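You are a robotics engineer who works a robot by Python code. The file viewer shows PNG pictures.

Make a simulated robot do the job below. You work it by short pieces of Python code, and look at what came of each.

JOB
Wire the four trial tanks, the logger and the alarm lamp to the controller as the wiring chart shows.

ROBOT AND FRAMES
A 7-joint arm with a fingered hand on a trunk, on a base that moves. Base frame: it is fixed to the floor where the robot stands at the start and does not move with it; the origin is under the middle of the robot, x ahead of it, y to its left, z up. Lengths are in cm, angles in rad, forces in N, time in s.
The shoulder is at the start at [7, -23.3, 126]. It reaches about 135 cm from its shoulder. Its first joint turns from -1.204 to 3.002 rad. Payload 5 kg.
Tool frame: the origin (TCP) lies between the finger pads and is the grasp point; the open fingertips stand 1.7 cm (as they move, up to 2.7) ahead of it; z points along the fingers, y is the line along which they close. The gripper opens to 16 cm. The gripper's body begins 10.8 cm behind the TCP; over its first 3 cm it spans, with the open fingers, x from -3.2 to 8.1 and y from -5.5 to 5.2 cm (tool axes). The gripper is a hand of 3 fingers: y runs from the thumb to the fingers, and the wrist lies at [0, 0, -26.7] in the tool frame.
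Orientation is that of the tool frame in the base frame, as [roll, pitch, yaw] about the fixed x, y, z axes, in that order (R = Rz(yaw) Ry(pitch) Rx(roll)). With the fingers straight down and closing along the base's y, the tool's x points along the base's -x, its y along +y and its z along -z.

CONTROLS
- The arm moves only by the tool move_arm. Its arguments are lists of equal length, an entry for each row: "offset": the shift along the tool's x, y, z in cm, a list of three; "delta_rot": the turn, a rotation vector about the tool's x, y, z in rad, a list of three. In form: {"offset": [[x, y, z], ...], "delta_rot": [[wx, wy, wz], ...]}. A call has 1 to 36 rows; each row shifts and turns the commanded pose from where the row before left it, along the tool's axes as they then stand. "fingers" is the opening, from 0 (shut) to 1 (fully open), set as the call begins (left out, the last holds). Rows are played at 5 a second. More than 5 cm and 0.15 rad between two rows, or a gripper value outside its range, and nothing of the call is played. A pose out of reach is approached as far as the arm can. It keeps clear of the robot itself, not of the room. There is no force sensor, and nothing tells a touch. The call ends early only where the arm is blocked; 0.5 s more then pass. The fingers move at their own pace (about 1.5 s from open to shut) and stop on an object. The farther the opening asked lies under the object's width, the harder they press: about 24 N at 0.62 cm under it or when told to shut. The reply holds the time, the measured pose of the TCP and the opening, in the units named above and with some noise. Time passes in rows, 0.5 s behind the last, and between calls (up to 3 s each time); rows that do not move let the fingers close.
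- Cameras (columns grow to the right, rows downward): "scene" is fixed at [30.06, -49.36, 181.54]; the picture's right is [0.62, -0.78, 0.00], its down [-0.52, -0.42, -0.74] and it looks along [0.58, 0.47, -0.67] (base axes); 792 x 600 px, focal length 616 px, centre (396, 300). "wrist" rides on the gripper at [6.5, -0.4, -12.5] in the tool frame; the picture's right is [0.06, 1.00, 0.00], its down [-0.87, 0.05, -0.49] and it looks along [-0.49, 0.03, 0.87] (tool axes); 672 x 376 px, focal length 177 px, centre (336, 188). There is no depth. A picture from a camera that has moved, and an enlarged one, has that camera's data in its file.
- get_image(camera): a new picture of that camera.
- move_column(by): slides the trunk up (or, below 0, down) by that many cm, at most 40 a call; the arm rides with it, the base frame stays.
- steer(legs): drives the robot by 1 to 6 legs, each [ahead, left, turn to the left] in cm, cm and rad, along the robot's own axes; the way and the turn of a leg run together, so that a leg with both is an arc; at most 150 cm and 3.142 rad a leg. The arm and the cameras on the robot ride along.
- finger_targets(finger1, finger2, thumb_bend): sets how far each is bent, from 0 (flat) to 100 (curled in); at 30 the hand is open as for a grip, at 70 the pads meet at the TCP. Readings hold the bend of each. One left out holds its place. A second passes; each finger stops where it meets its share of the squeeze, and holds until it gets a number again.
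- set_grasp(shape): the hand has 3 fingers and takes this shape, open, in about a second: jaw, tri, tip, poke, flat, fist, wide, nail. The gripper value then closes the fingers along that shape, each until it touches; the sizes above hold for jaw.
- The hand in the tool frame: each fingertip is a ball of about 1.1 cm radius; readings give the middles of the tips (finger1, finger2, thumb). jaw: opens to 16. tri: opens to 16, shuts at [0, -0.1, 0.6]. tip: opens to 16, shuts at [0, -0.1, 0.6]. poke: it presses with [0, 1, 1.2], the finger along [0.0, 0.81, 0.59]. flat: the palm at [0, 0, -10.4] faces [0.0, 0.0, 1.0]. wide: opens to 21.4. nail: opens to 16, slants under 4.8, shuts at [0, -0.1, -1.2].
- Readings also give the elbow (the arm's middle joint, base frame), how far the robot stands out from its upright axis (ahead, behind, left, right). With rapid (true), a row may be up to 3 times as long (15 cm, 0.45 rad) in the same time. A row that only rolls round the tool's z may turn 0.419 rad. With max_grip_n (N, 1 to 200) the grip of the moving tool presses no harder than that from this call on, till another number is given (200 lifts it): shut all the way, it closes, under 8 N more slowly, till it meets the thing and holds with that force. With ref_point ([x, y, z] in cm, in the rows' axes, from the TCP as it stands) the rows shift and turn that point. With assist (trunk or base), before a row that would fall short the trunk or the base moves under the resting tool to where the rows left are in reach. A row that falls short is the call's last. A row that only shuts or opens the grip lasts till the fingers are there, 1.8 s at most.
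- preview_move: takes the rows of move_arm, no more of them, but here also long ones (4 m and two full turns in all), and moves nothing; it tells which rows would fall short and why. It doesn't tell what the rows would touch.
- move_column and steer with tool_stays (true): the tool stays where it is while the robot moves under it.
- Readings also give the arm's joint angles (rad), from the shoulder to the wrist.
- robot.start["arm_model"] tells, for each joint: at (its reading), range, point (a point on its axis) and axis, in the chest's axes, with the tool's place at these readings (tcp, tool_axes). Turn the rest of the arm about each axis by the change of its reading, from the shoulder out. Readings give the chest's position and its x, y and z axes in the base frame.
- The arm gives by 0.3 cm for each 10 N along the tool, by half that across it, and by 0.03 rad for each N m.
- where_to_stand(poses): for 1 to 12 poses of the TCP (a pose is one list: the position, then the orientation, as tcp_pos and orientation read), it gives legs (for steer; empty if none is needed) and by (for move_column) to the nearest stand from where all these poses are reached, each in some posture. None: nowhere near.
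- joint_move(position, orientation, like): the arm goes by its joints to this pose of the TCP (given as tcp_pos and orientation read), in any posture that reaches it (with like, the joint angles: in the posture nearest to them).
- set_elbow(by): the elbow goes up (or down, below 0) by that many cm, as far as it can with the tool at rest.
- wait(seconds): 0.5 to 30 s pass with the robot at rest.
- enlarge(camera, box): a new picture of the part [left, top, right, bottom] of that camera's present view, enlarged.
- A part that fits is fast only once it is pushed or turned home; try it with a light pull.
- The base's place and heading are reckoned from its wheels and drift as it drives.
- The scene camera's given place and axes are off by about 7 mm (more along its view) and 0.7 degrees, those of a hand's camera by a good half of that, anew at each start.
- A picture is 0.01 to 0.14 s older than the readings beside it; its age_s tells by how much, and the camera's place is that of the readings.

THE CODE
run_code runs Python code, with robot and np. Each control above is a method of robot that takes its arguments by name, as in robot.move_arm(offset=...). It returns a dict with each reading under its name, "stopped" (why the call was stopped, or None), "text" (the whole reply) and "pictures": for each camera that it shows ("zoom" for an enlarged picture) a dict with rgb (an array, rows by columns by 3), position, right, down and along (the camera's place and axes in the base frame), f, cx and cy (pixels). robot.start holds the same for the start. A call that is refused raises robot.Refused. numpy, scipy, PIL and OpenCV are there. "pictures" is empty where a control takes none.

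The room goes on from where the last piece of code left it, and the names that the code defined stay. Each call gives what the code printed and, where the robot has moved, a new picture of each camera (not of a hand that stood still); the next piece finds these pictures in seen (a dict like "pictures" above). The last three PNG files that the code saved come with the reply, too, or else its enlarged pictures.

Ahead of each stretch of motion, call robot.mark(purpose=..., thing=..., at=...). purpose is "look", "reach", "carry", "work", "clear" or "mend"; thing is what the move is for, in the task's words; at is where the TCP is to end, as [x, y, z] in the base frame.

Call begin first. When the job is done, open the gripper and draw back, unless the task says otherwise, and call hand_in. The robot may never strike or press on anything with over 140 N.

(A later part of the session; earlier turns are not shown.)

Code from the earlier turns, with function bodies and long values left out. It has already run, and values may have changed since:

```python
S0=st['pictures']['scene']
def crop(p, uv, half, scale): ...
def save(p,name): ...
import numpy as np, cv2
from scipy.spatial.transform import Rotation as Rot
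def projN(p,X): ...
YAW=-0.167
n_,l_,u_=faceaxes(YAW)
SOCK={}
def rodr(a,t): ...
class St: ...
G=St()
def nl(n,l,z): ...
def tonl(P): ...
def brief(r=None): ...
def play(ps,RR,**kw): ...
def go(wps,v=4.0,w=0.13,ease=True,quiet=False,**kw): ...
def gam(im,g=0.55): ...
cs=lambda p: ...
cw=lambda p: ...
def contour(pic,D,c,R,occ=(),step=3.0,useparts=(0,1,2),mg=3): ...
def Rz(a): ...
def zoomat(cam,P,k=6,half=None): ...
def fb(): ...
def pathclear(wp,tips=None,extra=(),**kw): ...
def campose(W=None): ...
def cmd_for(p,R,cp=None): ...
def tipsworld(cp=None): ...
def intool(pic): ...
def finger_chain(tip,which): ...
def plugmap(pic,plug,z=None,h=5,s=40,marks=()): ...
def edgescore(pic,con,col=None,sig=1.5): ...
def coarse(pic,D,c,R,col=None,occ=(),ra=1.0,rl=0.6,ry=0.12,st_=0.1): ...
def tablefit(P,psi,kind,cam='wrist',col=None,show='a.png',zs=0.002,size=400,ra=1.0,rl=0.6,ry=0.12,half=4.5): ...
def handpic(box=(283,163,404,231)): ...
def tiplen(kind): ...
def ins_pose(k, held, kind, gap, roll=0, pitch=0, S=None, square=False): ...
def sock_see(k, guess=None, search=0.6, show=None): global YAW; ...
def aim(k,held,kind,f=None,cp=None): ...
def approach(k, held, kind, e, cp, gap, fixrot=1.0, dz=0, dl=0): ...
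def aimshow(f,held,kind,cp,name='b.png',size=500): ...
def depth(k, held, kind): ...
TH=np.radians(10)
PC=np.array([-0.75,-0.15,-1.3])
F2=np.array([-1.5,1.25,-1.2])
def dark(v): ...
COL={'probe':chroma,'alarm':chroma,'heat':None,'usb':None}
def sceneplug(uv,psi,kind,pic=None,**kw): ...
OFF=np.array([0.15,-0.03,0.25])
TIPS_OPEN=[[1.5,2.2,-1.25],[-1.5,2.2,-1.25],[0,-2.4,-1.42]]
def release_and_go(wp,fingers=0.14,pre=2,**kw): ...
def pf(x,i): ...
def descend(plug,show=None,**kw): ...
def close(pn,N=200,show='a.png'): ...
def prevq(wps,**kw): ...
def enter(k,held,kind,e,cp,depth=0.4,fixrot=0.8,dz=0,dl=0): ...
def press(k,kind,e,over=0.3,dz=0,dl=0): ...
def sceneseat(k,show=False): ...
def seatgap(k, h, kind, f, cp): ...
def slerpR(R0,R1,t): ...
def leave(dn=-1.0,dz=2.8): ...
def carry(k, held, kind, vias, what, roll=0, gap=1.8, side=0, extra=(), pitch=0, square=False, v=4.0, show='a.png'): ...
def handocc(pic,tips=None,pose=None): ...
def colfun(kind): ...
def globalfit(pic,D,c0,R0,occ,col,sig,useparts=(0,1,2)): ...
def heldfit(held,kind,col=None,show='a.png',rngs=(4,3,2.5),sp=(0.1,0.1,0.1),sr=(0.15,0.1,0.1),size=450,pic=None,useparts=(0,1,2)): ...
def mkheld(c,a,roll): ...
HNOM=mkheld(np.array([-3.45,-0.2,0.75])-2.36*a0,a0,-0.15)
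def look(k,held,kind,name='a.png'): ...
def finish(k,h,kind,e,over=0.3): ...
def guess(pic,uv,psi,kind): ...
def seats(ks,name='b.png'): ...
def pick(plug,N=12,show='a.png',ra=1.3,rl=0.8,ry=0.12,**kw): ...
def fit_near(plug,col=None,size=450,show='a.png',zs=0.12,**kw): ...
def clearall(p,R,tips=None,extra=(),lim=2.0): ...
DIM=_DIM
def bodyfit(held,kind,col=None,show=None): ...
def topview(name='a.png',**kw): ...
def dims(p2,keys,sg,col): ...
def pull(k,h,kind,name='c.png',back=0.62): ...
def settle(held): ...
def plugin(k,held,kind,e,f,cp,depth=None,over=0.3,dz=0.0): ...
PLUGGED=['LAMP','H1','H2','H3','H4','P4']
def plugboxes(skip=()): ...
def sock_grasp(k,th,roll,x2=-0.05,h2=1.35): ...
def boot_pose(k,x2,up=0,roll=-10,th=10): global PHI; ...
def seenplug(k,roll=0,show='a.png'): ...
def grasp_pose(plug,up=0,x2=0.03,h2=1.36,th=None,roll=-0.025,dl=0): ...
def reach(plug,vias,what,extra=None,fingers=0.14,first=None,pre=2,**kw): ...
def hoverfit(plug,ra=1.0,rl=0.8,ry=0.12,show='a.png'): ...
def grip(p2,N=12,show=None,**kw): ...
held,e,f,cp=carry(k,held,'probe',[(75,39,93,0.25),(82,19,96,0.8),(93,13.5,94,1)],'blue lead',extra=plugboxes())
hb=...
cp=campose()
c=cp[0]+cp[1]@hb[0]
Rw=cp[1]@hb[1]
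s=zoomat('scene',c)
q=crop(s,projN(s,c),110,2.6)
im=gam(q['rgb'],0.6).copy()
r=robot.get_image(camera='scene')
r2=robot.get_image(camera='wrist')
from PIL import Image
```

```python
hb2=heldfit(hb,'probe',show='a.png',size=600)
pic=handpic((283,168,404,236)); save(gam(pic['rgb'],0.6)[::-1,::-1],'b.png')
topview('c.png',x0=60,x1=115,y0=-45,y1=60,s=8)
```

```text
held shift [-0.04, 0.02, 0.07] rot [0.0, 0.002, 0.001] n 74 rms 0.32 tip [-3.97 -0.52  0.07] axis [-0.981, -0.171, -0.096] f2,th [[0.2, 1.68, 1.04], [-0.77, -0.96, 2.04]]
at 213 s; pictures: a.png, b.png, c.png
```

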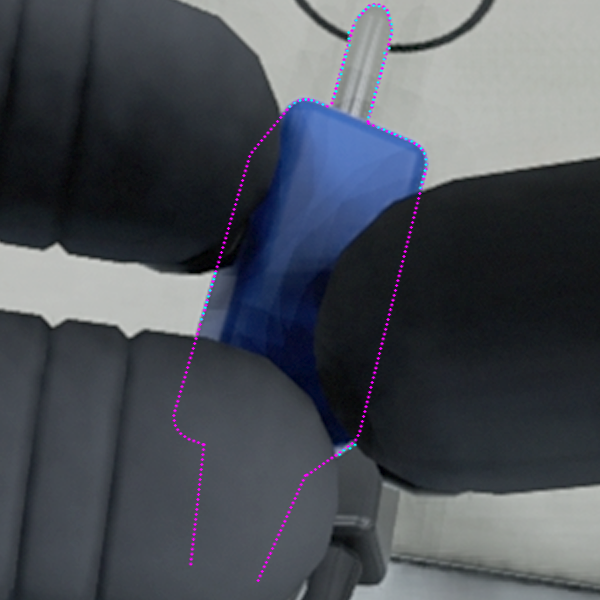

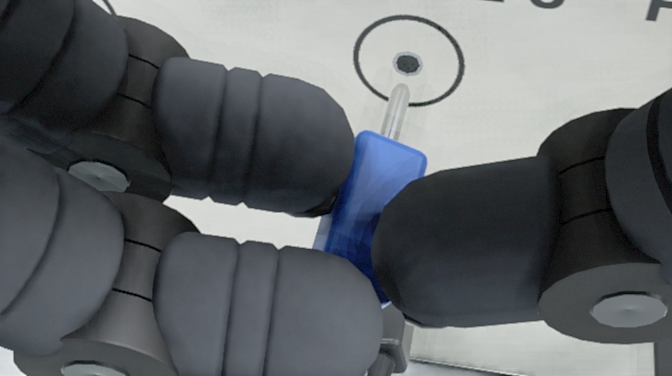

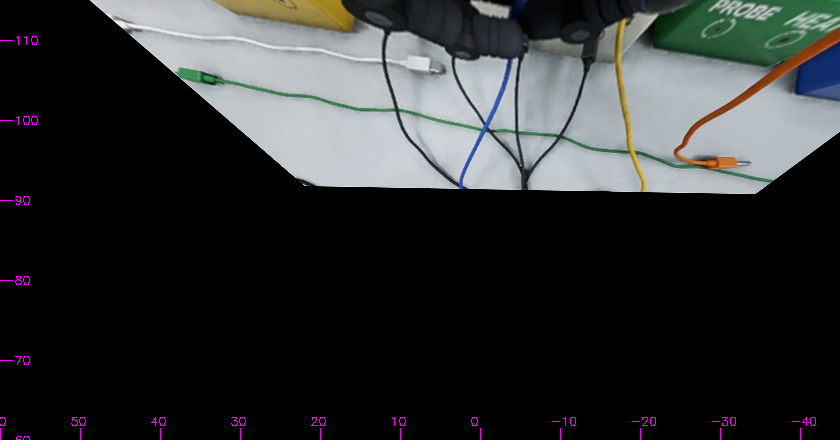

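```python
def topnl(pic,z=80.3,n0=60,n1=115,l0=-45,l1=72,s=8):
    ns=np.arange(n1,n0,-1/s);ls=np.arange(l1,l0,-1/s);N,L=np.meshgrid(ns,ls,indexing='ij')
    P=N[...,None]*n_+L[...,None]*l_+z*u_;uv=projN(pic,P).astype(np.float32)-0.5
    im=cv2.remap(pic['rgb'],uv[...,0],uv[...,1],cv2.INTER_CUBIC)
    for x in range(int(np.ceil(n0/10)*10),int(n1)+1,10):
        r=int((n1-x)*s);cv2.line(im,(0,r),(12,r),(255,0,255),1);cv2.putText(im,str(x),(14,r+4),0,0.4,(255,0,255),1)
    for y in range(int(np.ceil(l0/10)*10),int(l1)+1,10):
        c=int((l1-y)*s);cv2.line(im,(c,im.shape[0]-12),(c,im.shape[0]),(255,0,255),1);cv2.putText(im,str(y),(c-10,im.shape[0]-15),0,0.4,(255,0,255),1)
    return im
def sc(): return cs(robot.get_image(camera='scene')['pictures']['scene'])
def wc(): return cw(robot.get_image(camera='wrist')['pictures']['wrist'])
save(topnl(sc()),'a.png');save(topnl(wc(),n0=80),'b.png');save(topnl(cs(S0)),'c.png')
```

```text
at 213 s; pictures: a.png, b.png, c.png
```

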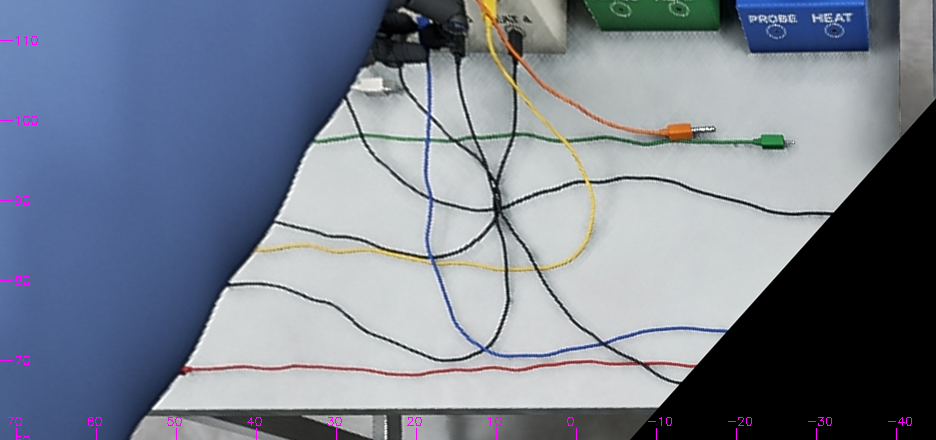

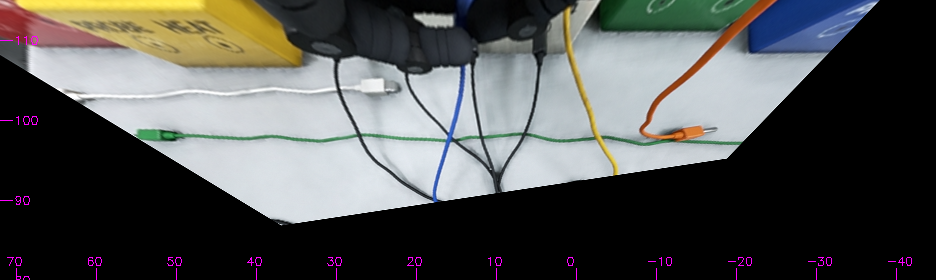

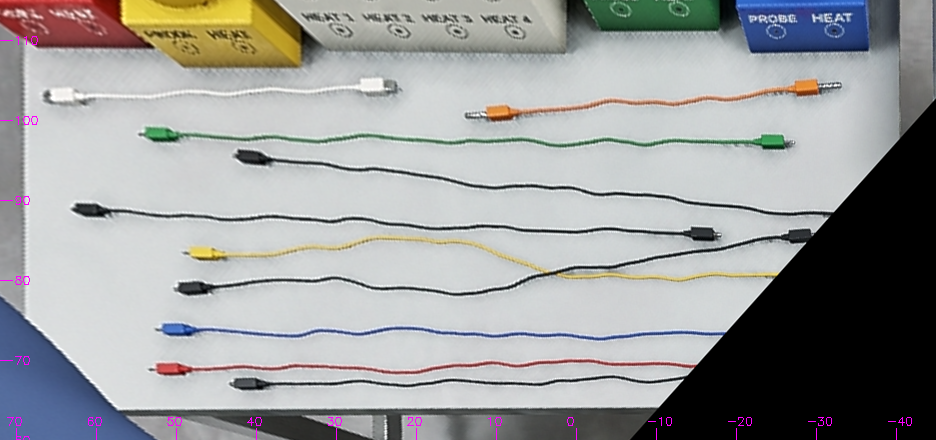

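```python
grasp_pose.__defaults__=(0,0.03,1.25,None,0.0,0)
def grip(p2,N=12,show=None,**kw):
    pn=descend(p2,**kw);G.pn=pn
    T=(tipsworld()-pn['c'])@Rz(pn['psi'])
    assert -0.3<T[1][0]<0.3 and 1.0<T[1][2]<1.38 and abs(T[1][1]+T[2][1])<0.9,'stance doubtful'
    return close(pn,N,show)
hb=hb2;psi=YAW+0.75;c,Rh=hb;a=Rh[:,0]
up=-np.array([0,0,1.]);up=up-a*(up@a);up/=np.linalg.norm(up)
Rp=Rz(psi)@rodr([0,1,0],-0.10);R=Rp@np.c_[a,np.cross(up,a),up].T
C=nl(93,34,80.98);p=C-R@c
print('plug axes in world',(R@Rh).round(2).tolist(),'tips z',(np.array(G.r['fingertips'])@R.T+p)[:,2])
wp=[(G.p+nl(-3,1.0,0.0),slerpR(G.R,R,0.05),2.5),(nl(95,25,88),slerpR(G.R,R,0.65)),(p-OFF+nl(0,-0.5,2.0),R,3),(p-OFF,R,0.9)]
print(pathclear(wp,extra=plugboxes()),prevq(wp))
assert pathclear(wp,extra=plugboxes())[0]>0.5
robot.mark(purpose='mend',thing='blue lead: set the tipped plug down to grip it anew',at=list(p))
go(wp)
h=heldfit(hb,'probe',show='a.png',size=400);cp=campose();print('plug centre',tonl(cp[0]+cp[1]@h[0]),(cp[1]@h[1]).round(2).tolist())
```

```text
plug axes in world [[0.83, -0.54, 0.14], [0.55, 0.75, -0.37], [0.1, 0.39, 0.92]] tips z [82.89 82.6  82.4 ]
(2.36, 'P4c', [0.0, -4.4, -2.8]) True
t 215.9 stop None tcp [96.3  17.07 81.43] nl [92.12 32.84 81.43] err [ 0.02 -0.21  0.37] rerr [0.002, 0.005, 0.007] w 0.0 bend [77.0, 73.0, 61.0] 
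  tips [[1.46, 0.53, -1.58], [-1.53, 1.3, -1.12], [-0.02, -1.47, -1.09]] q [1.545, 0.461, -2.155, 1.695, -0.977, -0.096, 0.452] elb [82.64, -15.62, 141.63]
held shift [-0.04, 0.01, -0.17] rot [-0.297, 0.047, 0.022] n 77 rms 0.23 tip [-3.98 -0.34  0.33] axis [-0.989, -0.139, -0.056] f2,th [[0.22, 1.44, 1.47], [-0.89, -1.5, 1.79]]
plug centre [92.73 33.86 80.82] [[0.81, -0.58, 0.01], [0.58, 0.81, -0.12], [0.06, 0.1, 0.99]]
at 216 s; pictures: scene, wrist, a.png
```

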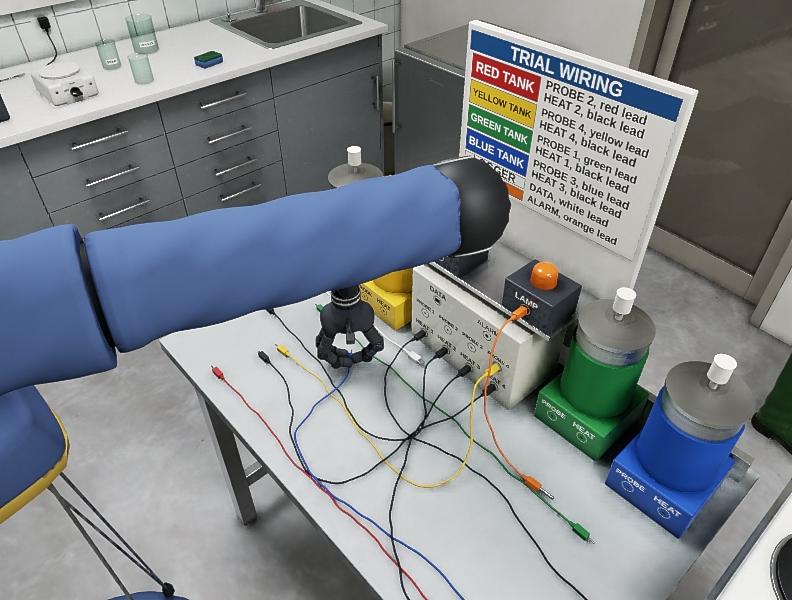

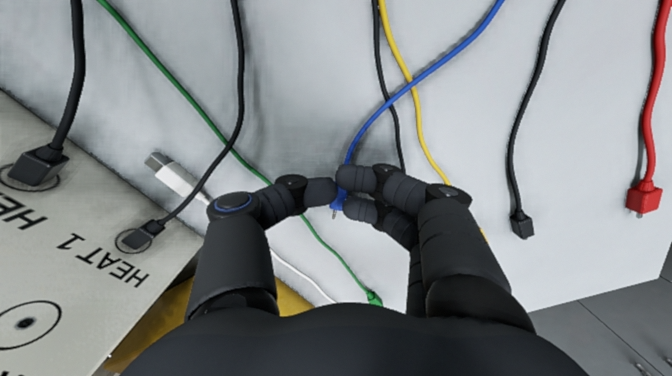

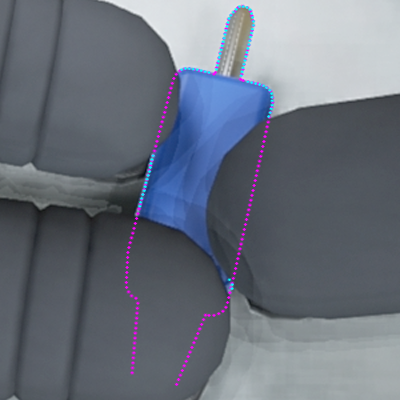

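```python
pc_=cp[0]+cp[1]@h[0];ax=cp[1]@h[1][:,0]
play([G.p,G.p+0.15*u_,G.p+0.3*u_],[G.R]*3,fingers=0.14,max_grip_n=200);brief()
pl=dict(c=np.r_[pc_[:2],80.6],psi=np.arctan2(ax[1],ax[0]),kind='probe')
p2=tablefit(pl['c'],pl['psi'],'probe',col=COL['probe'],zs=0.12,ra=0.6,rl=0.6,ry=0.15,half=3.5,show='a.png')
p3=fit_near(p2,zs=0.15,show='b.png')
T=cmd_for(*grasp_pose(p3));print(T[0]-G.p,Rot.from_matrix(G.R.T@T[1]).as_rotvec())
```

```text
t 217.9 stop None tcp [96.2  17.12 81.67] nl [92.02 32.87 81.67] err [-0.08 -0.16  0.31] rerr [0.003, 0.003, 0.006] w 2.09 bend [70.0, 70.0, 55.0] 
  tips [[1.52, 2.16, -1.17], [-1.48, 2.2, -1.2], [-0.02, -2.35, -1.35]] q [1.548, 0.463, -2.152, 1.7, -0.981, -0.096, 0.454] elb [82.48, -15.5, 141.85]
plug [96.298, 17.793, 0.54, 80.618] nl [92.   33.55 80.62] n 44 rms 0.74 sdz 0.10
fit [96.249, 17.782, 0.543, 80.615] 48 0.72 tips [[-2.36, 1.19, 2.33], [0.56, 1.87, 2.37], [0.12, -2.89, 2.5]]
[-0.88  0.21 -1.32] [ 0.03 -0.17  0.08]
at 218 s; pictures: scene, wrist, a.png, b.png
```

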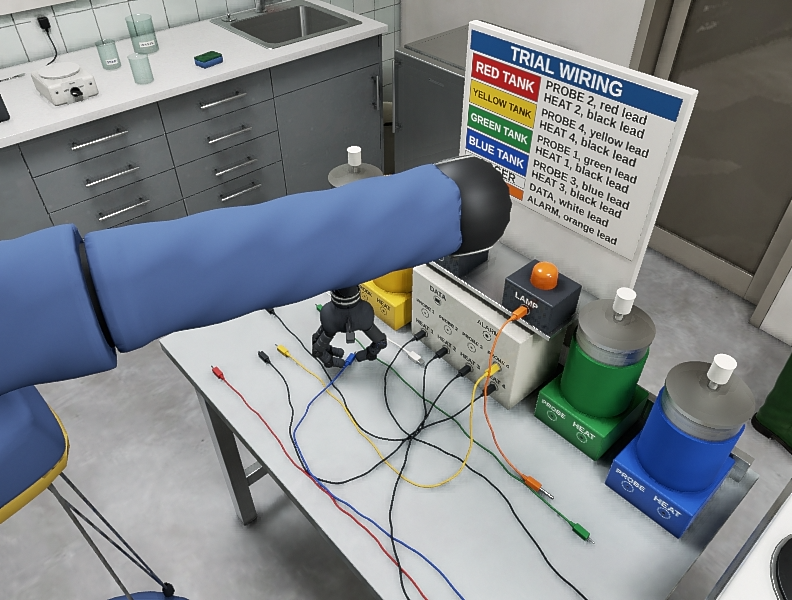

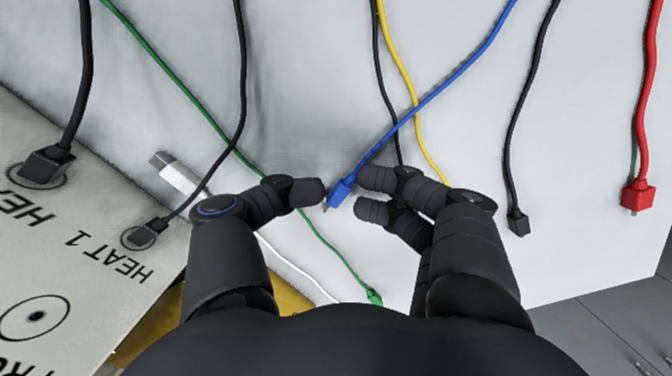

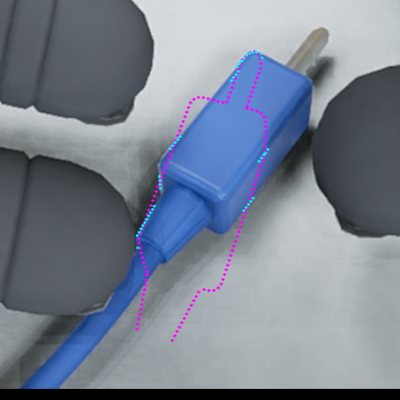

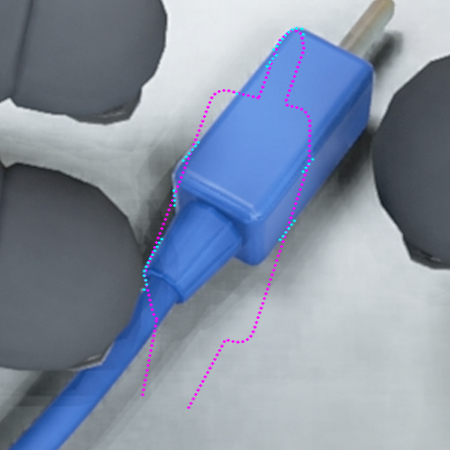

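```python
c1=p3['c']+Rz(p3['psi'])@[0.9,-0.6,0]
p2=tablefit(c1,p3['psi']-0.35,'probe',col=COL['probe'],zs=0.12,ra=0.8,rl=0.8,ry=0.2,half=3.5,show='a.png')
cp=campose();hh=(cp[1].T@(p2['c']-cp[0]),cp[1].T@Rz(p2['psi']))
hh=heldfit(hh,'probe',sp=(0.2,0.2,0.15),sr=(0.3,0.1,0.1),show='b.png',size=500);print(tonl(cp[0]+cp[1]@hh[0]),(cp[1]@hh[1]).round(3).tolist())
```

```text
plug [97.274, 18.121, 0.234, 80.648] nl [92.91 34.04 80.65] n 163 rms 0.42 sdz 0.04
held shift [0.01, -0.01, 0.02] rot [-0.012, 0.058, 0.022] n 192 rms 0.34 tip [-3.94 -1.33  1.27] axis [-0.874, -0.482, 0.06] f2,th [[-1.21, 1.87, 2.26], [-0.3, -2.82, 2.4]]
[92.92 34.04 80.67] [[0.966, -0.254, 0.054], [0.253, 0.967, 0.026], [-0.059, -0.011, 0.998]]
at 218 s; pictures: a.png, b.png
```

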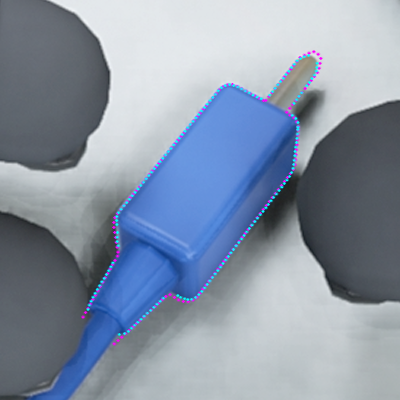

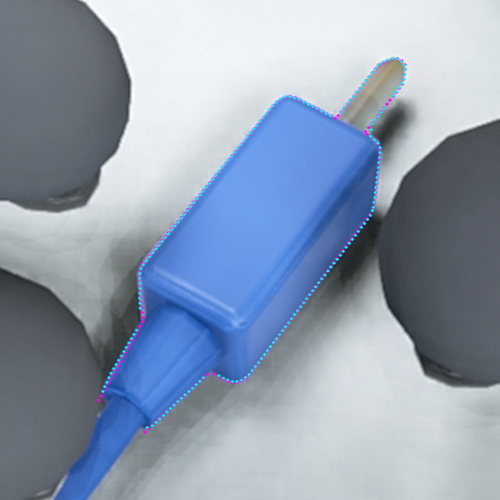

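```python
p2=dict(c=np.r_[(cp[0]+cp[1]@hh[0])[:2],80.63],psi=0.25,kind='probe')
robot.mark(purpose='mend',thing='blue lead: grip the plug anew',at=list(grasp_pose(p2)[0]))
T=cmd_for(*grasp_pose(p2))
go([(T[0]+0.8*u_,T[1],1.2),(T[0],T[1],0.6)],w=0.1)
pn=fit_near(p2,zs=0.15,show='a.png');G.pn=pn
print(((tipsworld()-pn['c'])@Rz(pn['psi'])).round(2).tolist())
```

```text
t 219.8 stop None tcp [96.27 17.93 80.4 ] nl [91.95 33.68 80.4 ] err [-0.06 -0.18  0.34] rerr [-0.0, 0.001, 0.006] w 2.09 bend [70.0, 70.0, 55.0] 
  tips [[1.52, 2.16, -1.17], [-1.48, 2.2, -1.2], [-0.02, -2.35, -1.35]] q [1.487, 0.518, -2.108, 1.784, -0.916, -0.339, 0.815] elb [80.95, -18.27, 139.11]
fit [97.547, 18.087, 0.249, 80.475] 154 0.60 tips [[-3.12, 2.01, 0.74], [-0.2, 2.48, 1.28], [-1.02, -2.23, 1.31]]
[[-3.12, 2.01, 0.74], [-0.2, 2.48, 1.28], [-1.02, -2.23, 1.31]]
at 220 s; pictures: scene, wrist, a.png
```

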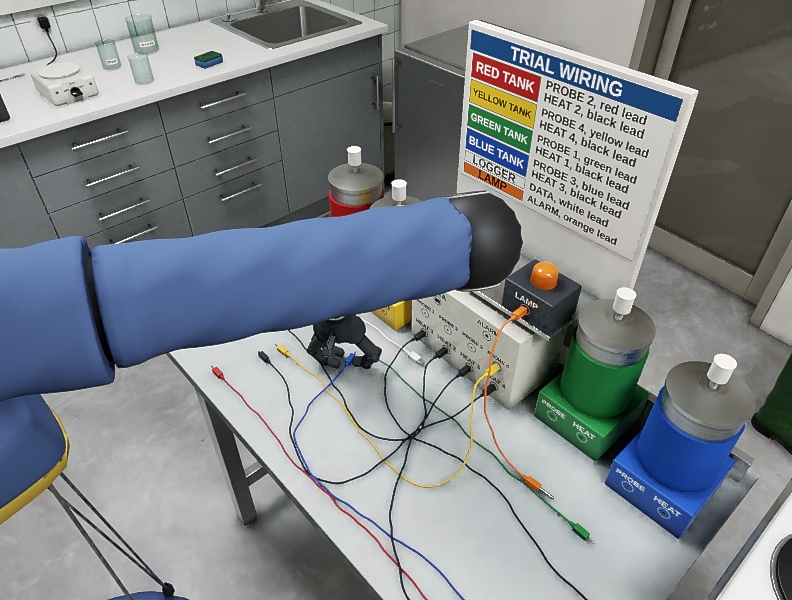

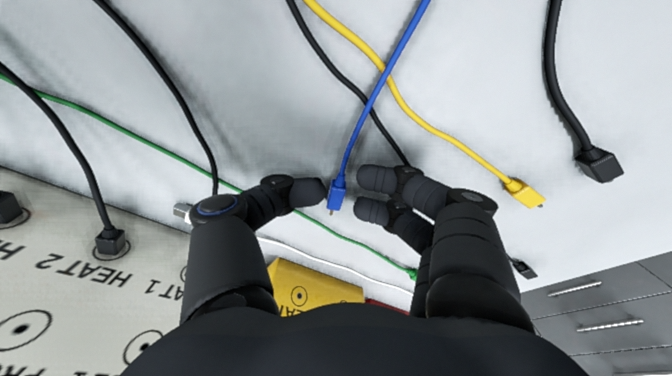

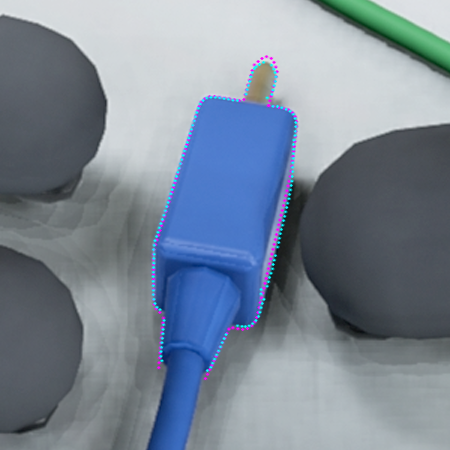

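```python
cp=campose();Rw=Rz(0.25)@rodr([0,1,0],0.058);hh=(cp[1].T@(np.r_[97.35,18.1,80.65]-cp[0]),cp[1].T@Rw)
hh=heldfit(hh,'probe',sp=(0.2,0.15,0.08),sr=(0.05,0.04,0.05),show='b.png',size=400);print(tonl(cp[0]+cp[1]@hh[0]),(cp[1]@hh[1]).round(3).tolist())
Tt=(np.array(G.r['fingertips'])-hh[0])@hh[1];print(Tt.round(2))
assert -0.3<Tt[1][0]<0.3 and 1.0<Tt[1][2]<1.38
G.r=robot.move_arm(offset=[[0,0,0]],delta_rot=[[0,0,0]],fingers=0,max_grip_n=12);fb()
held=heldfit(hh,'probe',sp=(0.15,0.3,0.05),sr=(0.1,0.05,0.1),show='a.png',rngs=(18,10,5,3,2.5))
```

```text
held shift [0.08, -0.09, -0.02] rot [-0.029, -0.003, 0.006] n 179 rms 0.40 tip [-3.71 -0.62  0.58] axis [-0.965, -0.129, 0.228] f2,th [[-0.14, 2.47, 1.2], [-0.99, -2.23, 1.04]]
[93.09 33.98 80.62] [[0.966, -0.254, 0.046], [0.252, 0.967, 0.042], [-0.055, -0.029, 0.998]]
[[-3.02  2.05  0.48]
 [-0.14  2.47  1.2 ]
 [-0.99 -2.23  1.04]]
t 221.1 bend [74.0, 73.0, 60.0] tips [[1.48, 1.24, -1.14], [-1.52, 1.25, -1.2], [-0.04, -1.48, -1.31]] w 0.54
held shift [0.11, 0.2, 0.03] rot [-0.066, -0.006, 0.009] n 93 rms 0.32 tip [-3.86 -0.41  0.56] axis [-0.967, -0.12, 0.223] f2,th [[-0.06, 1.25, 1.27], [-1.19, -1.62, 0.87]]
at 221 s; pictures: scene, wrist, b.png, a.png
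```

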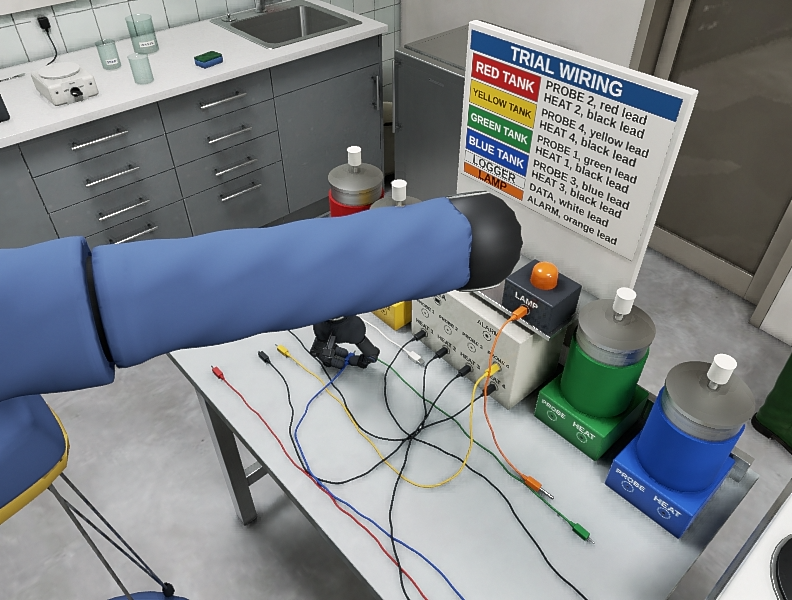

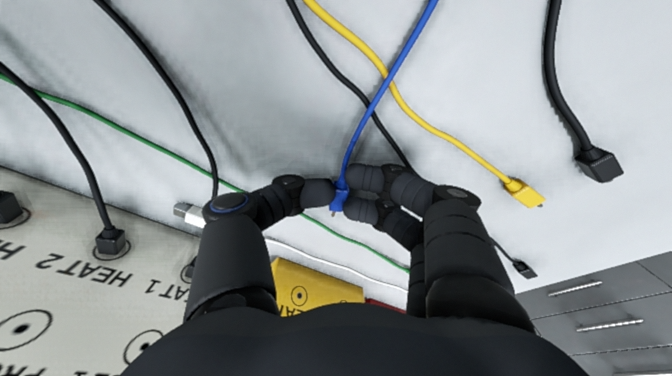

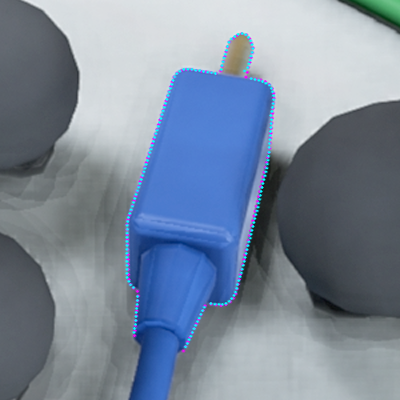

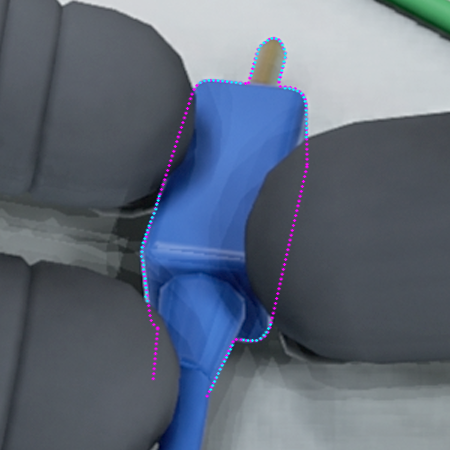

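```python
held=settle(held)
for ro in (-15,-10,-5,0,5): print(ro,clearall(*ins_pose('P3',held,'probe',-1.39,roll=np.radians(ro)),extra=plugboxes(),lim=1.5))
```

```text
-15 {'C': (0.29, [-1.5, 1.2, -1.2])}
-10 {'C': (0.29, [-1.5, 1.2, -1.2])}
-5 {'C': (0.29, [-1.5, 1.2, -1.2])}
0 {'C': (0.29, [-1.5, 1.2, -1.2]), 'P4': (1.35, [0.0, -4.4, -2.9])}
5 {'C': (0.29, [-1.5, 1.2, -1.2]), 'P4': (0.93, [0.0, -4.4, -2.9]), 'P4c': (1.5, [0.0, -4.4, -2.9])}
at 221 s; pictures: none, as the robot has not moved
```

```python
held,e,f,cp=carry('P3',held,'probe',[(95,24,89,0.55)],'blue lead',roll=-5,side=1.5,extra=plugboxes())
```

```text
home (0.29, 'C', [-1.5, 1.2, -1.2])
path (2.25, 'P4c', [0.0, -3.6, -1.9])
t 227.5 stop None tcp [103.3   -4.55  89.67] nl [102.62  12.68  89.67] err [-0.04 -0.14  0.19] rerr [-0.003, 0.0, 0.001] w 0.43 bend [74.0, 73.0, 60.0] 
  tips [[1.51, 1.06, -1.17], [-1.52, 1.3, -1.07], [-0.04, -1.48, -1.31]] q [1.583, 0.78, -2.08, 1.761, -1.04, -0.372, 1.03] elb [73.05, -30.33, 145.55]
held shift [0.07, 0.07, -0.09] rot [0.068, -0.001, 0.022] n 80 rms 0.36 tip [-3.83 -0.21  0.94] axis [-0.96, -0.06, 0.272] f2,th [[-0.06, 1.09, 1.52], [-1.38, -1.7, 0.84]]
P3 ring n 90 rms 0.001 ell [0.005, -0.0] seen-map [-0.02 -0.18  0.06] | socket-tip (gap,left,up) [ 1.99 -0.06  0.09] axis [1.0, 0.023, -0.004]
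at 228 s; pictures: scene, wrist, a.png
```

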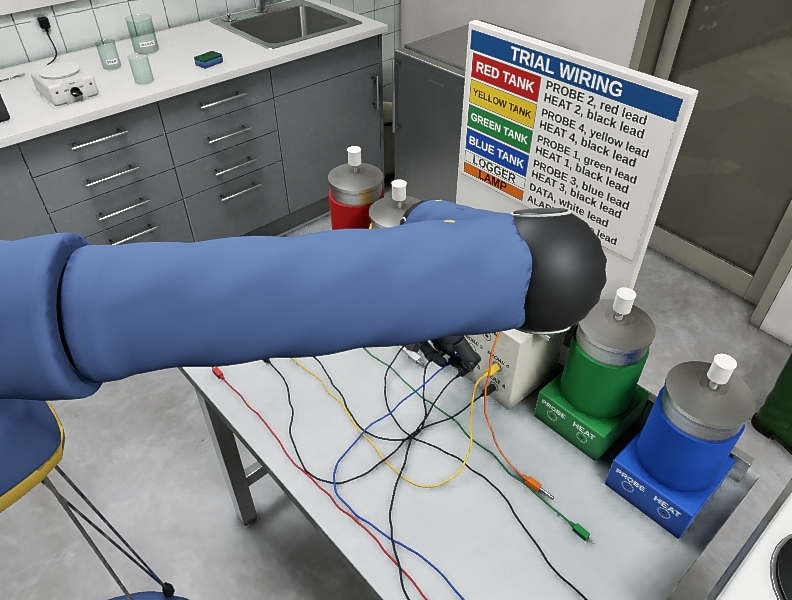

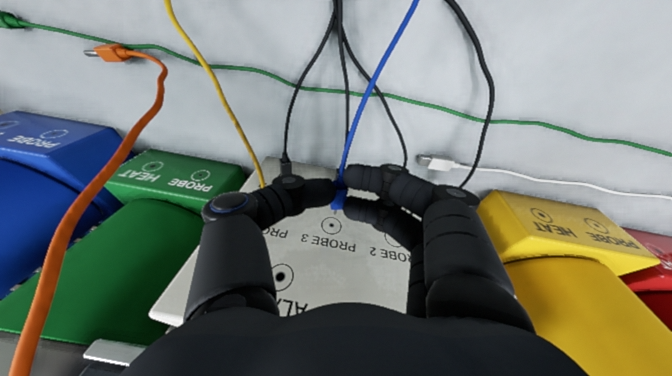

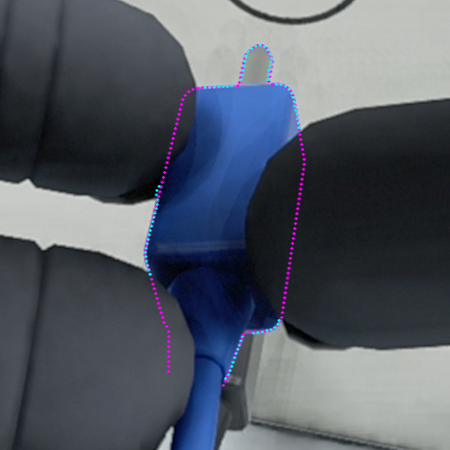

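```python
h,g=plugin('P3',held,'probe',e,f,cp)
```

```text
t 229.2 stop None tcp [105.82  -4.87  89.72] nl [105.16  12.79  89.72] err [-0.02 -0.02  0.16] rerr [0.005, 0.001, -0.001] w 0.42 bend [74.0, 73.0, 60.0] 
  tips [[1.51, 1.06, -1.17], [-1.52, 1.3, -1.07], [-0.04, -1.48, -1.31]] q [1.576, 0.764, -2.063, 1.698, -1.033, -0.344, 1.009] elb [73.83, -29.96, 145.49]
held shift [-0.03, -0.01, -0.02] rot [-0.009, 0.015, -0.005] n 60 rms 0.35 tip [-3.79 -0.24  0.99] axis [-0.956, -0.067, 0.285] f2,th [[-0.07, 1.08, 1.55], [-1.36, -1.7, 0.83]]
P3 ring n 42 rms 0.002 ell [] seen-map [ 0.11 -0.2   0.01] | socket-tip (gap,left,up) [-0.54 -0.01  0.07] axis [1.0, -0.006, -0.018]
t 231.0 stop None tcp [106.83  -5.12  89.75] nl [106.19  12.71  89.75] err [-0.14 -0.06  0.14] rerr [0.005, -0.0, 0.004] w 0.3 bend [74.0, 73.0, 60.0] 
  tips [[1.51, 1.06, -1.17], [-1.52, 1.3, -1.07], [-0.04, -1.48, -1.31]] q [1.573, 0.757, -2.059, 1.672, -1.031, -0.332, 0.991] elb [74.05, -29.45, 145.08]
held shift [-0.04, 0.03, 0.0] rot [0.038, -0.001, 0.004] n 58 rms 0.42 tip [-3.75 -0.2   0.98] axis [-0.956, -0.064, 0.285] f2,th [[-0.02, 1.12, 1.5], [-1.33, -1.69, 0.89]]
P3 ring n 27 rms 0.003 ell [] seen-map [ 0.09 -0.07 -0.18] | socket-tip (gap,left,up) [-1.36 -0.01 -0.01] axis [1.0, -0.001, -0.018]
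  GAP -0.01
t 232.6 stop None tcp [106.68  -5.18  89.9 ] nl [106.06  12.62  89.9 ] err [ 0.32 -0.23  0.29] rerr [0.005, -0.001, 0.004] w 0.33 bend [74.0, 73.0, 60.0] 
  tips [[1.51, 1.06, -1.17], [-1.52, 1.3, -1.07], [-0.04, -1.48, -1.31]] q [1.573, 0.763, -2.056, 1.682, -1.033, -0.339, 0.995] elb [73.95, -30.01, 145.23]
held shift [-0.06, -0.02, -0.0] rot [-0.026, -0.004, -0.001] n 60 rms 0.42 tip [-3.84 -0.23  0.99] axis [-0.958, -0.064, 0.281] f2,th [[-0.11, 1.1, 1.54], [-1.42, -1.69, 0.86]]
P3 ring n 29 rms 0.002 ell [] seen-map [ 0.12 -0.14 -0.04] | socket-tip (gap,left,up) [-1.32 -0.   -0.03] axis [1.0, 0.0, -0.011]
  GAP 0.02
at 233 s; pictures: scene, wrist, b.png, c.png
```

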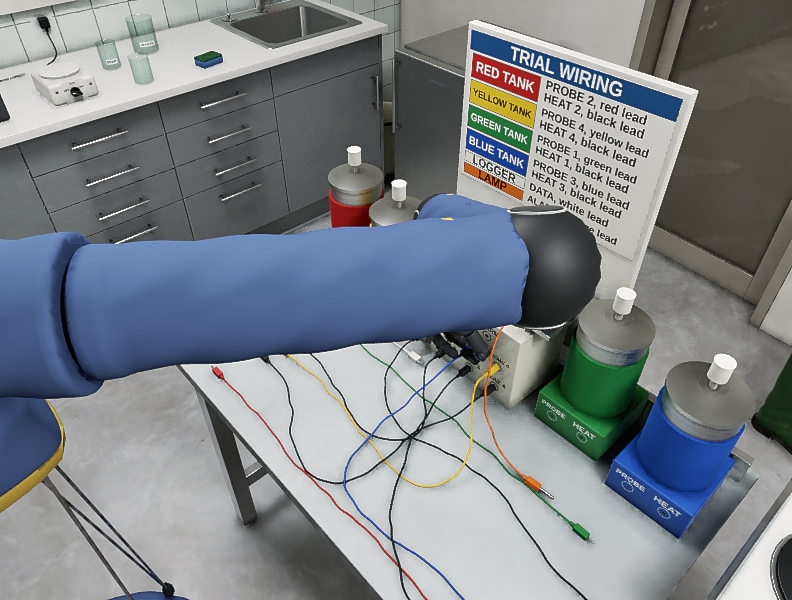

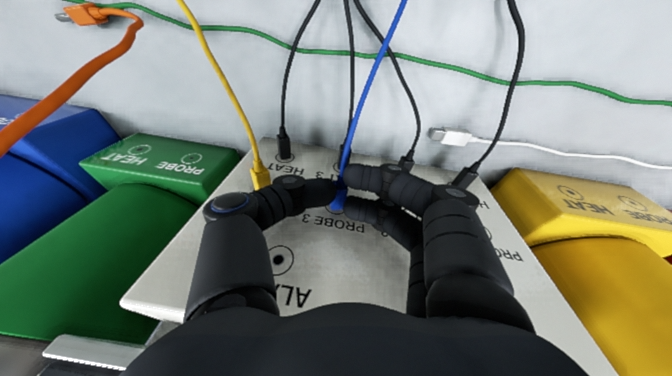

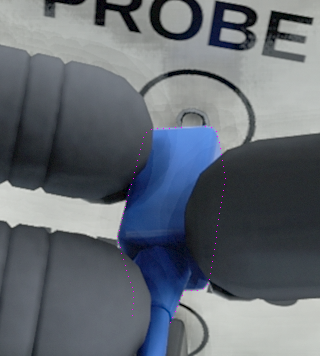

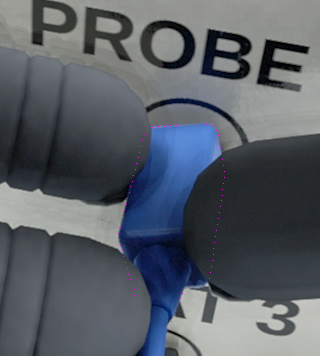

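```python
PLUGGED.append('P3');G.last='P3'
gl=dict(c=nl(98.3,52.0,80.6),psi=YAW+np.pi/2,kind='probe')
uv=projN(cs(S0),gl['c']);print(uv)
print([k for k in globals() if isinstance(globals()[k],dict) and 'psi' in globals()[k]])
for k in [k for k in list(globals()) if isinstance(globals()[k],dict) and 'psi' in globals()[k]]: print(k,tonl(globals()[k]['c']),round(globals()[k]['psi']-YAW,3))
for ro in (0,0.08,-0.08): print(ro,clearall(*grasp_pose(gl,roll=ro),TIPS_OPEN))
print(clearall(*grasp_pose(gl,up=3),TIPS_OPEN))
for ro in (-10,-5,0,5,10): print(ro,clearall(*ins_pose('P1',HNOM,'probe',-1.39,roll=np.radians(ro)),extra=plugboxes(),lim=1.8))
save(np.zeros((4,4,3),np.uint8),'t.png')
```

```text
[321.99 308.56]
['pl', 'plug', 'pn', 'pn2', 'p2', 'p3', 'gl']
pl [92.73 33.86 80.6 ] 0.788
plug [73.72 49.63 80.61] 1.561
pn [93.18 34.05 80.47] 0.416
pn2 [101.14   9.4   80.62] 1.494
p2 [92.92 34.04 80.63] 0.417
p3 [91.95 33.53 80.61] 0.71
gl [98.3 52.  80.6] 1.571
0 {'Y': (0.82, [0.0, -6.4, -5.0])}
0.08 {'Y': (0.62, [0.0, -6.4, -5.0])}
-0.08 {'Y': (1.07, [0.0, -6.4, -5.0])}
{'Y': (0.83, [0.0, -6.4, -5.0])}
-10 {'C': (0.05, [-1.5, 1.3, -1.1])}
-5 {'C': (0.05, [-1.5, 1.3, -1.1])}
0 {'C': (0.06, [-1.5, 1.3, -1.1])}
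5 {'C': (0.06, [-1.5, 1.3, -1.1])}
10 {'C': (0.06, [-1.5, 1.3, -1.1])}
at 233 s; pictures: none, as the robot has not moved
```

```python
gl=tablefit(gl['c'],gl['psi'],'probe',col=COL['probe'],show='b.png',size=300,ra=1.5,rl=1.2,half=6) if False else gl
reach(gl,[(98.5,20,95,0.15),(96.5,42,91,0.75)],'green lead, left plug')
p2=hoverfit(gl);seats(['P3','P4'])
```

```text
path (0.73, 'C', [-1.5, 2.2, -1.2]) grasp (0.82, 'Y', [0.0, -6.4, -5.0])
t 237.9 stop None tcp [105.17  33.87  83.68] nl [98.08 50.88 83.68] err [-0.04 -0.07  0.49] rerr [0.003, 0.002, 0.004] w 2.11 bend [70.0, 70.0, 55.0] 
  tips [[1.5, 2.21, -1.18], [-1.49, 2.18, -1.21], [0.06, -2.24, -1.34]] q [1.524, 0.243, -2.131, 1.431, -0.826, 0.061, -0.33] elb [86.32, -3.25, 142.36]
plug [105.171, 34.792, 1.393, 80.522] nl [97.92 51.79 80.52] n 125 rms 0.32 sdz 0.04
P3 gap 0.01 roll -0.33 pitch 0.012 yaw 0.011 n 72 rms 0.16
P4 gap 0.02 roll 0.76 pitch 0.005 yaw 0.018 n 65 rms 0.19
at 238 s; pictures: scene, wrist, a.png, b.png
```

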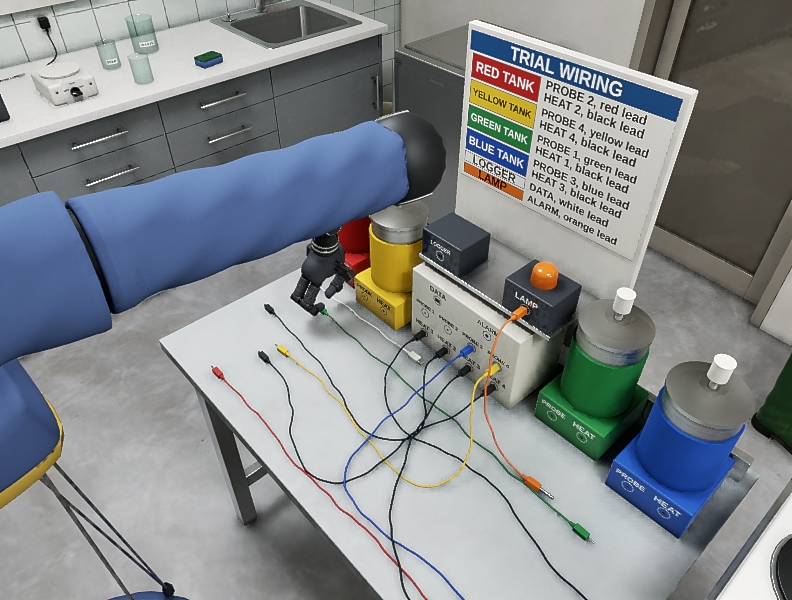

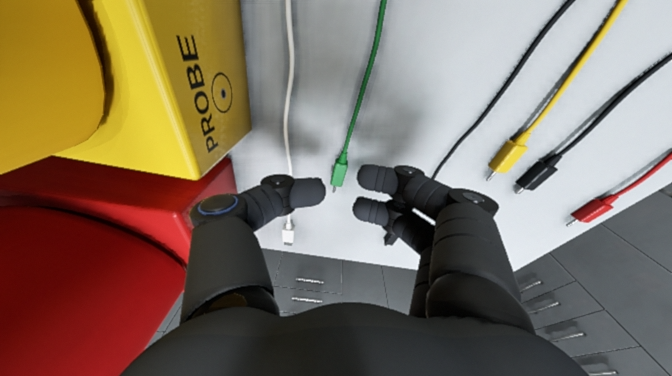

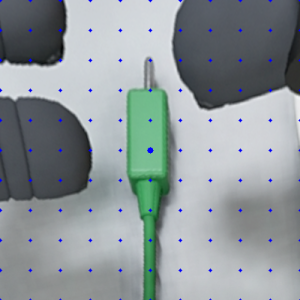

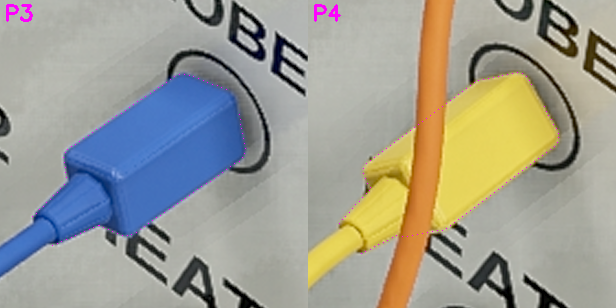

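```python
p2['c'][2]=80.56
held=settle(grip(p2,show='a.png'))
```

```text
fit [105.306, 34.825, 1.393, 80.507] 156 0.41 tips [[-2.85, 1.94, 0.54], [-0.02, 2.42, 1.07], [-0.95, -2.17, 1.04]]
t 241.1 bend [74.0, 73.0, 59.0] tips [[1.56, 1.29, -1.18], [-1.54, 1.24, -1.25], [-0.04, -1.58, -1.43]] w 0.67
held shift [0.02, 0.12, 0.06] rot [-0.066, -0.0, 0.001] n 104 rms 0.41 tip [-3.76 -0.46  0.27] axis [-0.976, -0.135, 0.17] f2,th [[0.13, 1.31, 1.17], [-0.98, -1.69, 0.96]]
at 241 s; pictures: scene, wrist, a.png
```

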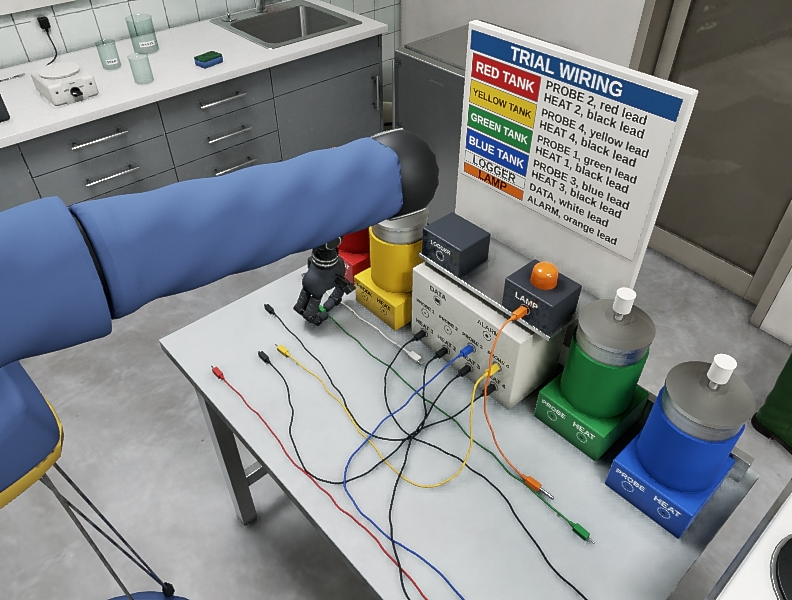

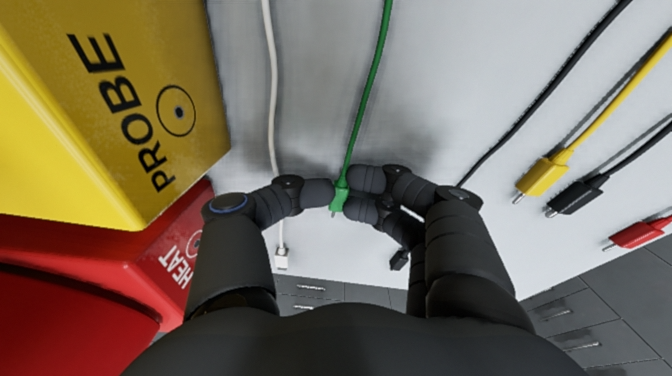

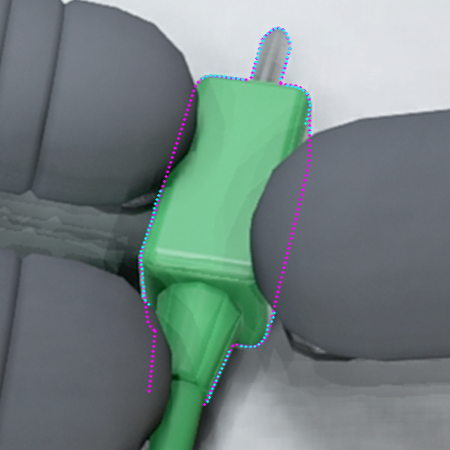

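```python
held,e,f,cp=carry('P1',held,'probe',[(96.5,46,87,0.25),(97,35,90,0.75)],'green lead',roll=0,side=1.2,extra=plugboxes())
```

```text
home (-0.08, 'C', [-1.5, 1.2, -1.2])
path (1.17, 'Y', [0.0, -6.0, -5.0])
t 245.6 stop None tcp [106.01   9.37  89.68] nl [102.98  26.86  89.68] err [ 0.04 -0.01  0.26] rerr [0.0, 0.001, 0.004] w 0.53 bend [74.0, 73.0, 59.0] 
  tips [[1.56, 1.29, -1.18], [-1.46, 1.32, -1.13], [0.0, -1.58, -1.29]] q [1.517, 0.613, -1.963, 1.674, -1.079, -0.295, 1.114] elb [78.92, -22.7, 143.16]
held shift [0.07, 0.02, 0.03] rot [0.195, -0.051, -0.039] n 106 rms 0.35 tip [-3.8  -0.42  0.35] axis [-0.979, -0.128, 0.16] f2,th [[0.03, 1.36, 1.14], [-1.05, -1.7, 0.94]]
P1 ring n 90 rms 0.001 ell [0.003, 0.0] seen-map [ 0.12 -0.06  0.04] | socket-tip (gap,left,up) [ 1.96  0.02 -0.27] axis [0.998, -0.028, 0.055]
at 246 s; pictures: scene, wrist, a.png
```

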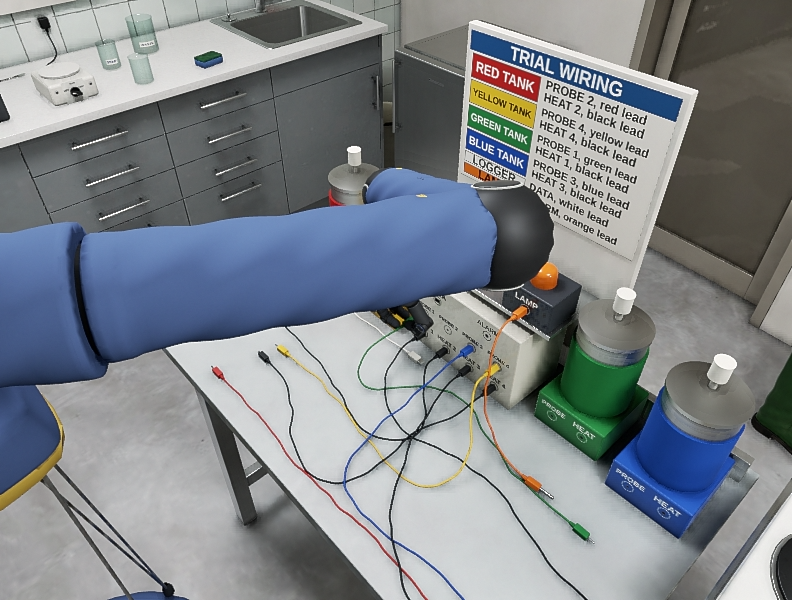

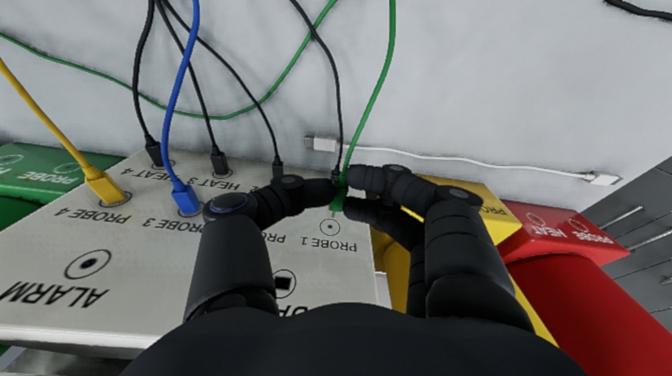

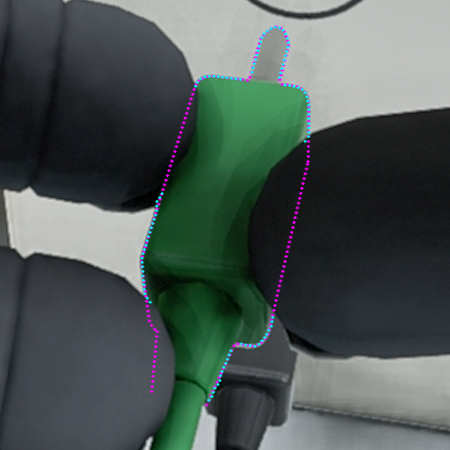

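```python
ca=clearall(*ins_pose('P1',held,'probe',-1.39),extra=plugboxes(),lim=1.8);print(ca)
assert min(v[0] for v in ca.values())>0.1
h,g=plugin('P1',held,'probe',e,f,cp)
```

```text
{'C': (0.03, [-1.5, 1.3, -1.1])}
Traceback (most recent call last):
  File "code112", line 2, in <module>
    assert min(v[0] for v in ca.values())>0.1
           ^^^^^^^^^^^^^^^^^^^^^^^^^^^^^^^^^^
AssertionError
at 246 s; pictures: none, as the robot has not moved
```

```python
print(tonl(SOCK['P1']))
h,g=plugin('P1',held,'probe',e,f,cp)
```

```text
[108.64  26.8   89.97]
t 247.6 stop None tcp [108.4    8.81  89.57] nl [105.43  26.71  89.57] err [-0.01 -0.06  0.25] rerr [0.002, -0.002, 0.005] w 0.54 bend [74.0, 73.0, 59.0] 
  tips [[1.5, 1.13, -1.24], [-1.46, 1.32, -1.13], [0.03, -1.52, -1.39]] q [1.513, 0.595, -1.951, 1.585, -1.082, -0.216, 1.031] elb [79.41, -21.86, 142.75]
held shift [-0.05, 0.01, -0.01] rot [-0.013, 0.006, 0.019] n 72 rms 0.43 tip [-3.76 -0.36  0.37] axis [-0.98, -0.11, 0.167] f2,th [[0.1, 1.33, 1.16], [-1.09, -1.65, 1.02]]
P1 ring n 59 rms 0.003 ell [] seen-map [ 0.09 -0.04 -0.02] | socket-tip (gap,left,up) [-0.43 -0.    0.04] axis [1.0, 0.013, 0.006]
t 249.3 stop None tcp [109.41   8.56  89.6 ] nl [106.46  26.63  89.6 ] err [-0.23 -0.08  0.25] rerr [0.0, -0.001, 0.004] w 0.38 bend [74.0, 73.0, 60.0] 
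  tips [[1.53, 1.15, -1.27], [-1.46, 1.32, -1.13], [0.03, -1.52, -1.39]] q [1.511, 0.586, -1.948, 1.553, -1.082, -0.204, 1.014] elb [79.61, -21.63, 142.79]
held shift [-0.04, 0.01, 0.0] rot [0.024, 0.0, 0.023] n 69 rms 0.43 tip [-3.73 -0.28  0.37] axis [-0.982, -0.087, 0.169] f2,th [[0.17, 1.34, 1.13], [-1.09, -1.62, 1.05]]
P1 ring n 30 rms 0.003 ell [] seen-map [ 0.16  0.02 -0.14] | socket-tip (gap,left,up) [-1.37 -0.02  0.01] axis [0.999, 0.034, 0.005]
  GAP 0.03
t 250.9 stop None tcp [109.37   8.71  89.73] nl [106.4   26.77  89.73] err [ 0.34 -0.04  0.38] rerr [0.002, -0.003, 0.005] w 0.43 bend [74.0, 73.0, 60.0] 
  tips [[1.44, 1.18, -1.17], [-1.46, 1.32, -1.13], [0.03, -1.6, -1.22]] q [1.511, 0.592, -1.946, 1.564, -1.082, -0.211, 1.018] elb [79.74, -21.61, 143.02]
held shift [-0.11, -0.02, -0.01] rot [-0.009, 0.007, -0.011] n 74 rms 0.43 tip [-3.76 -0.33  0.4 ] axis [-0.98, -0.098, 0.175] f2,th [[0.1, 1.35, 1.15], [-1.08, -1.69, 0.87]]
P1 ring n 33 rms 0.003 ell [] seen-map [ 0.26  0.01 -0.04] | socket-tip (gap,left,up) [-1.33 -0.   -0.01] axis [1.0, 0.021, 0.001]
  GAP 0.04
at 251 s; pictures: scene, wrist, b.png, c.png
```

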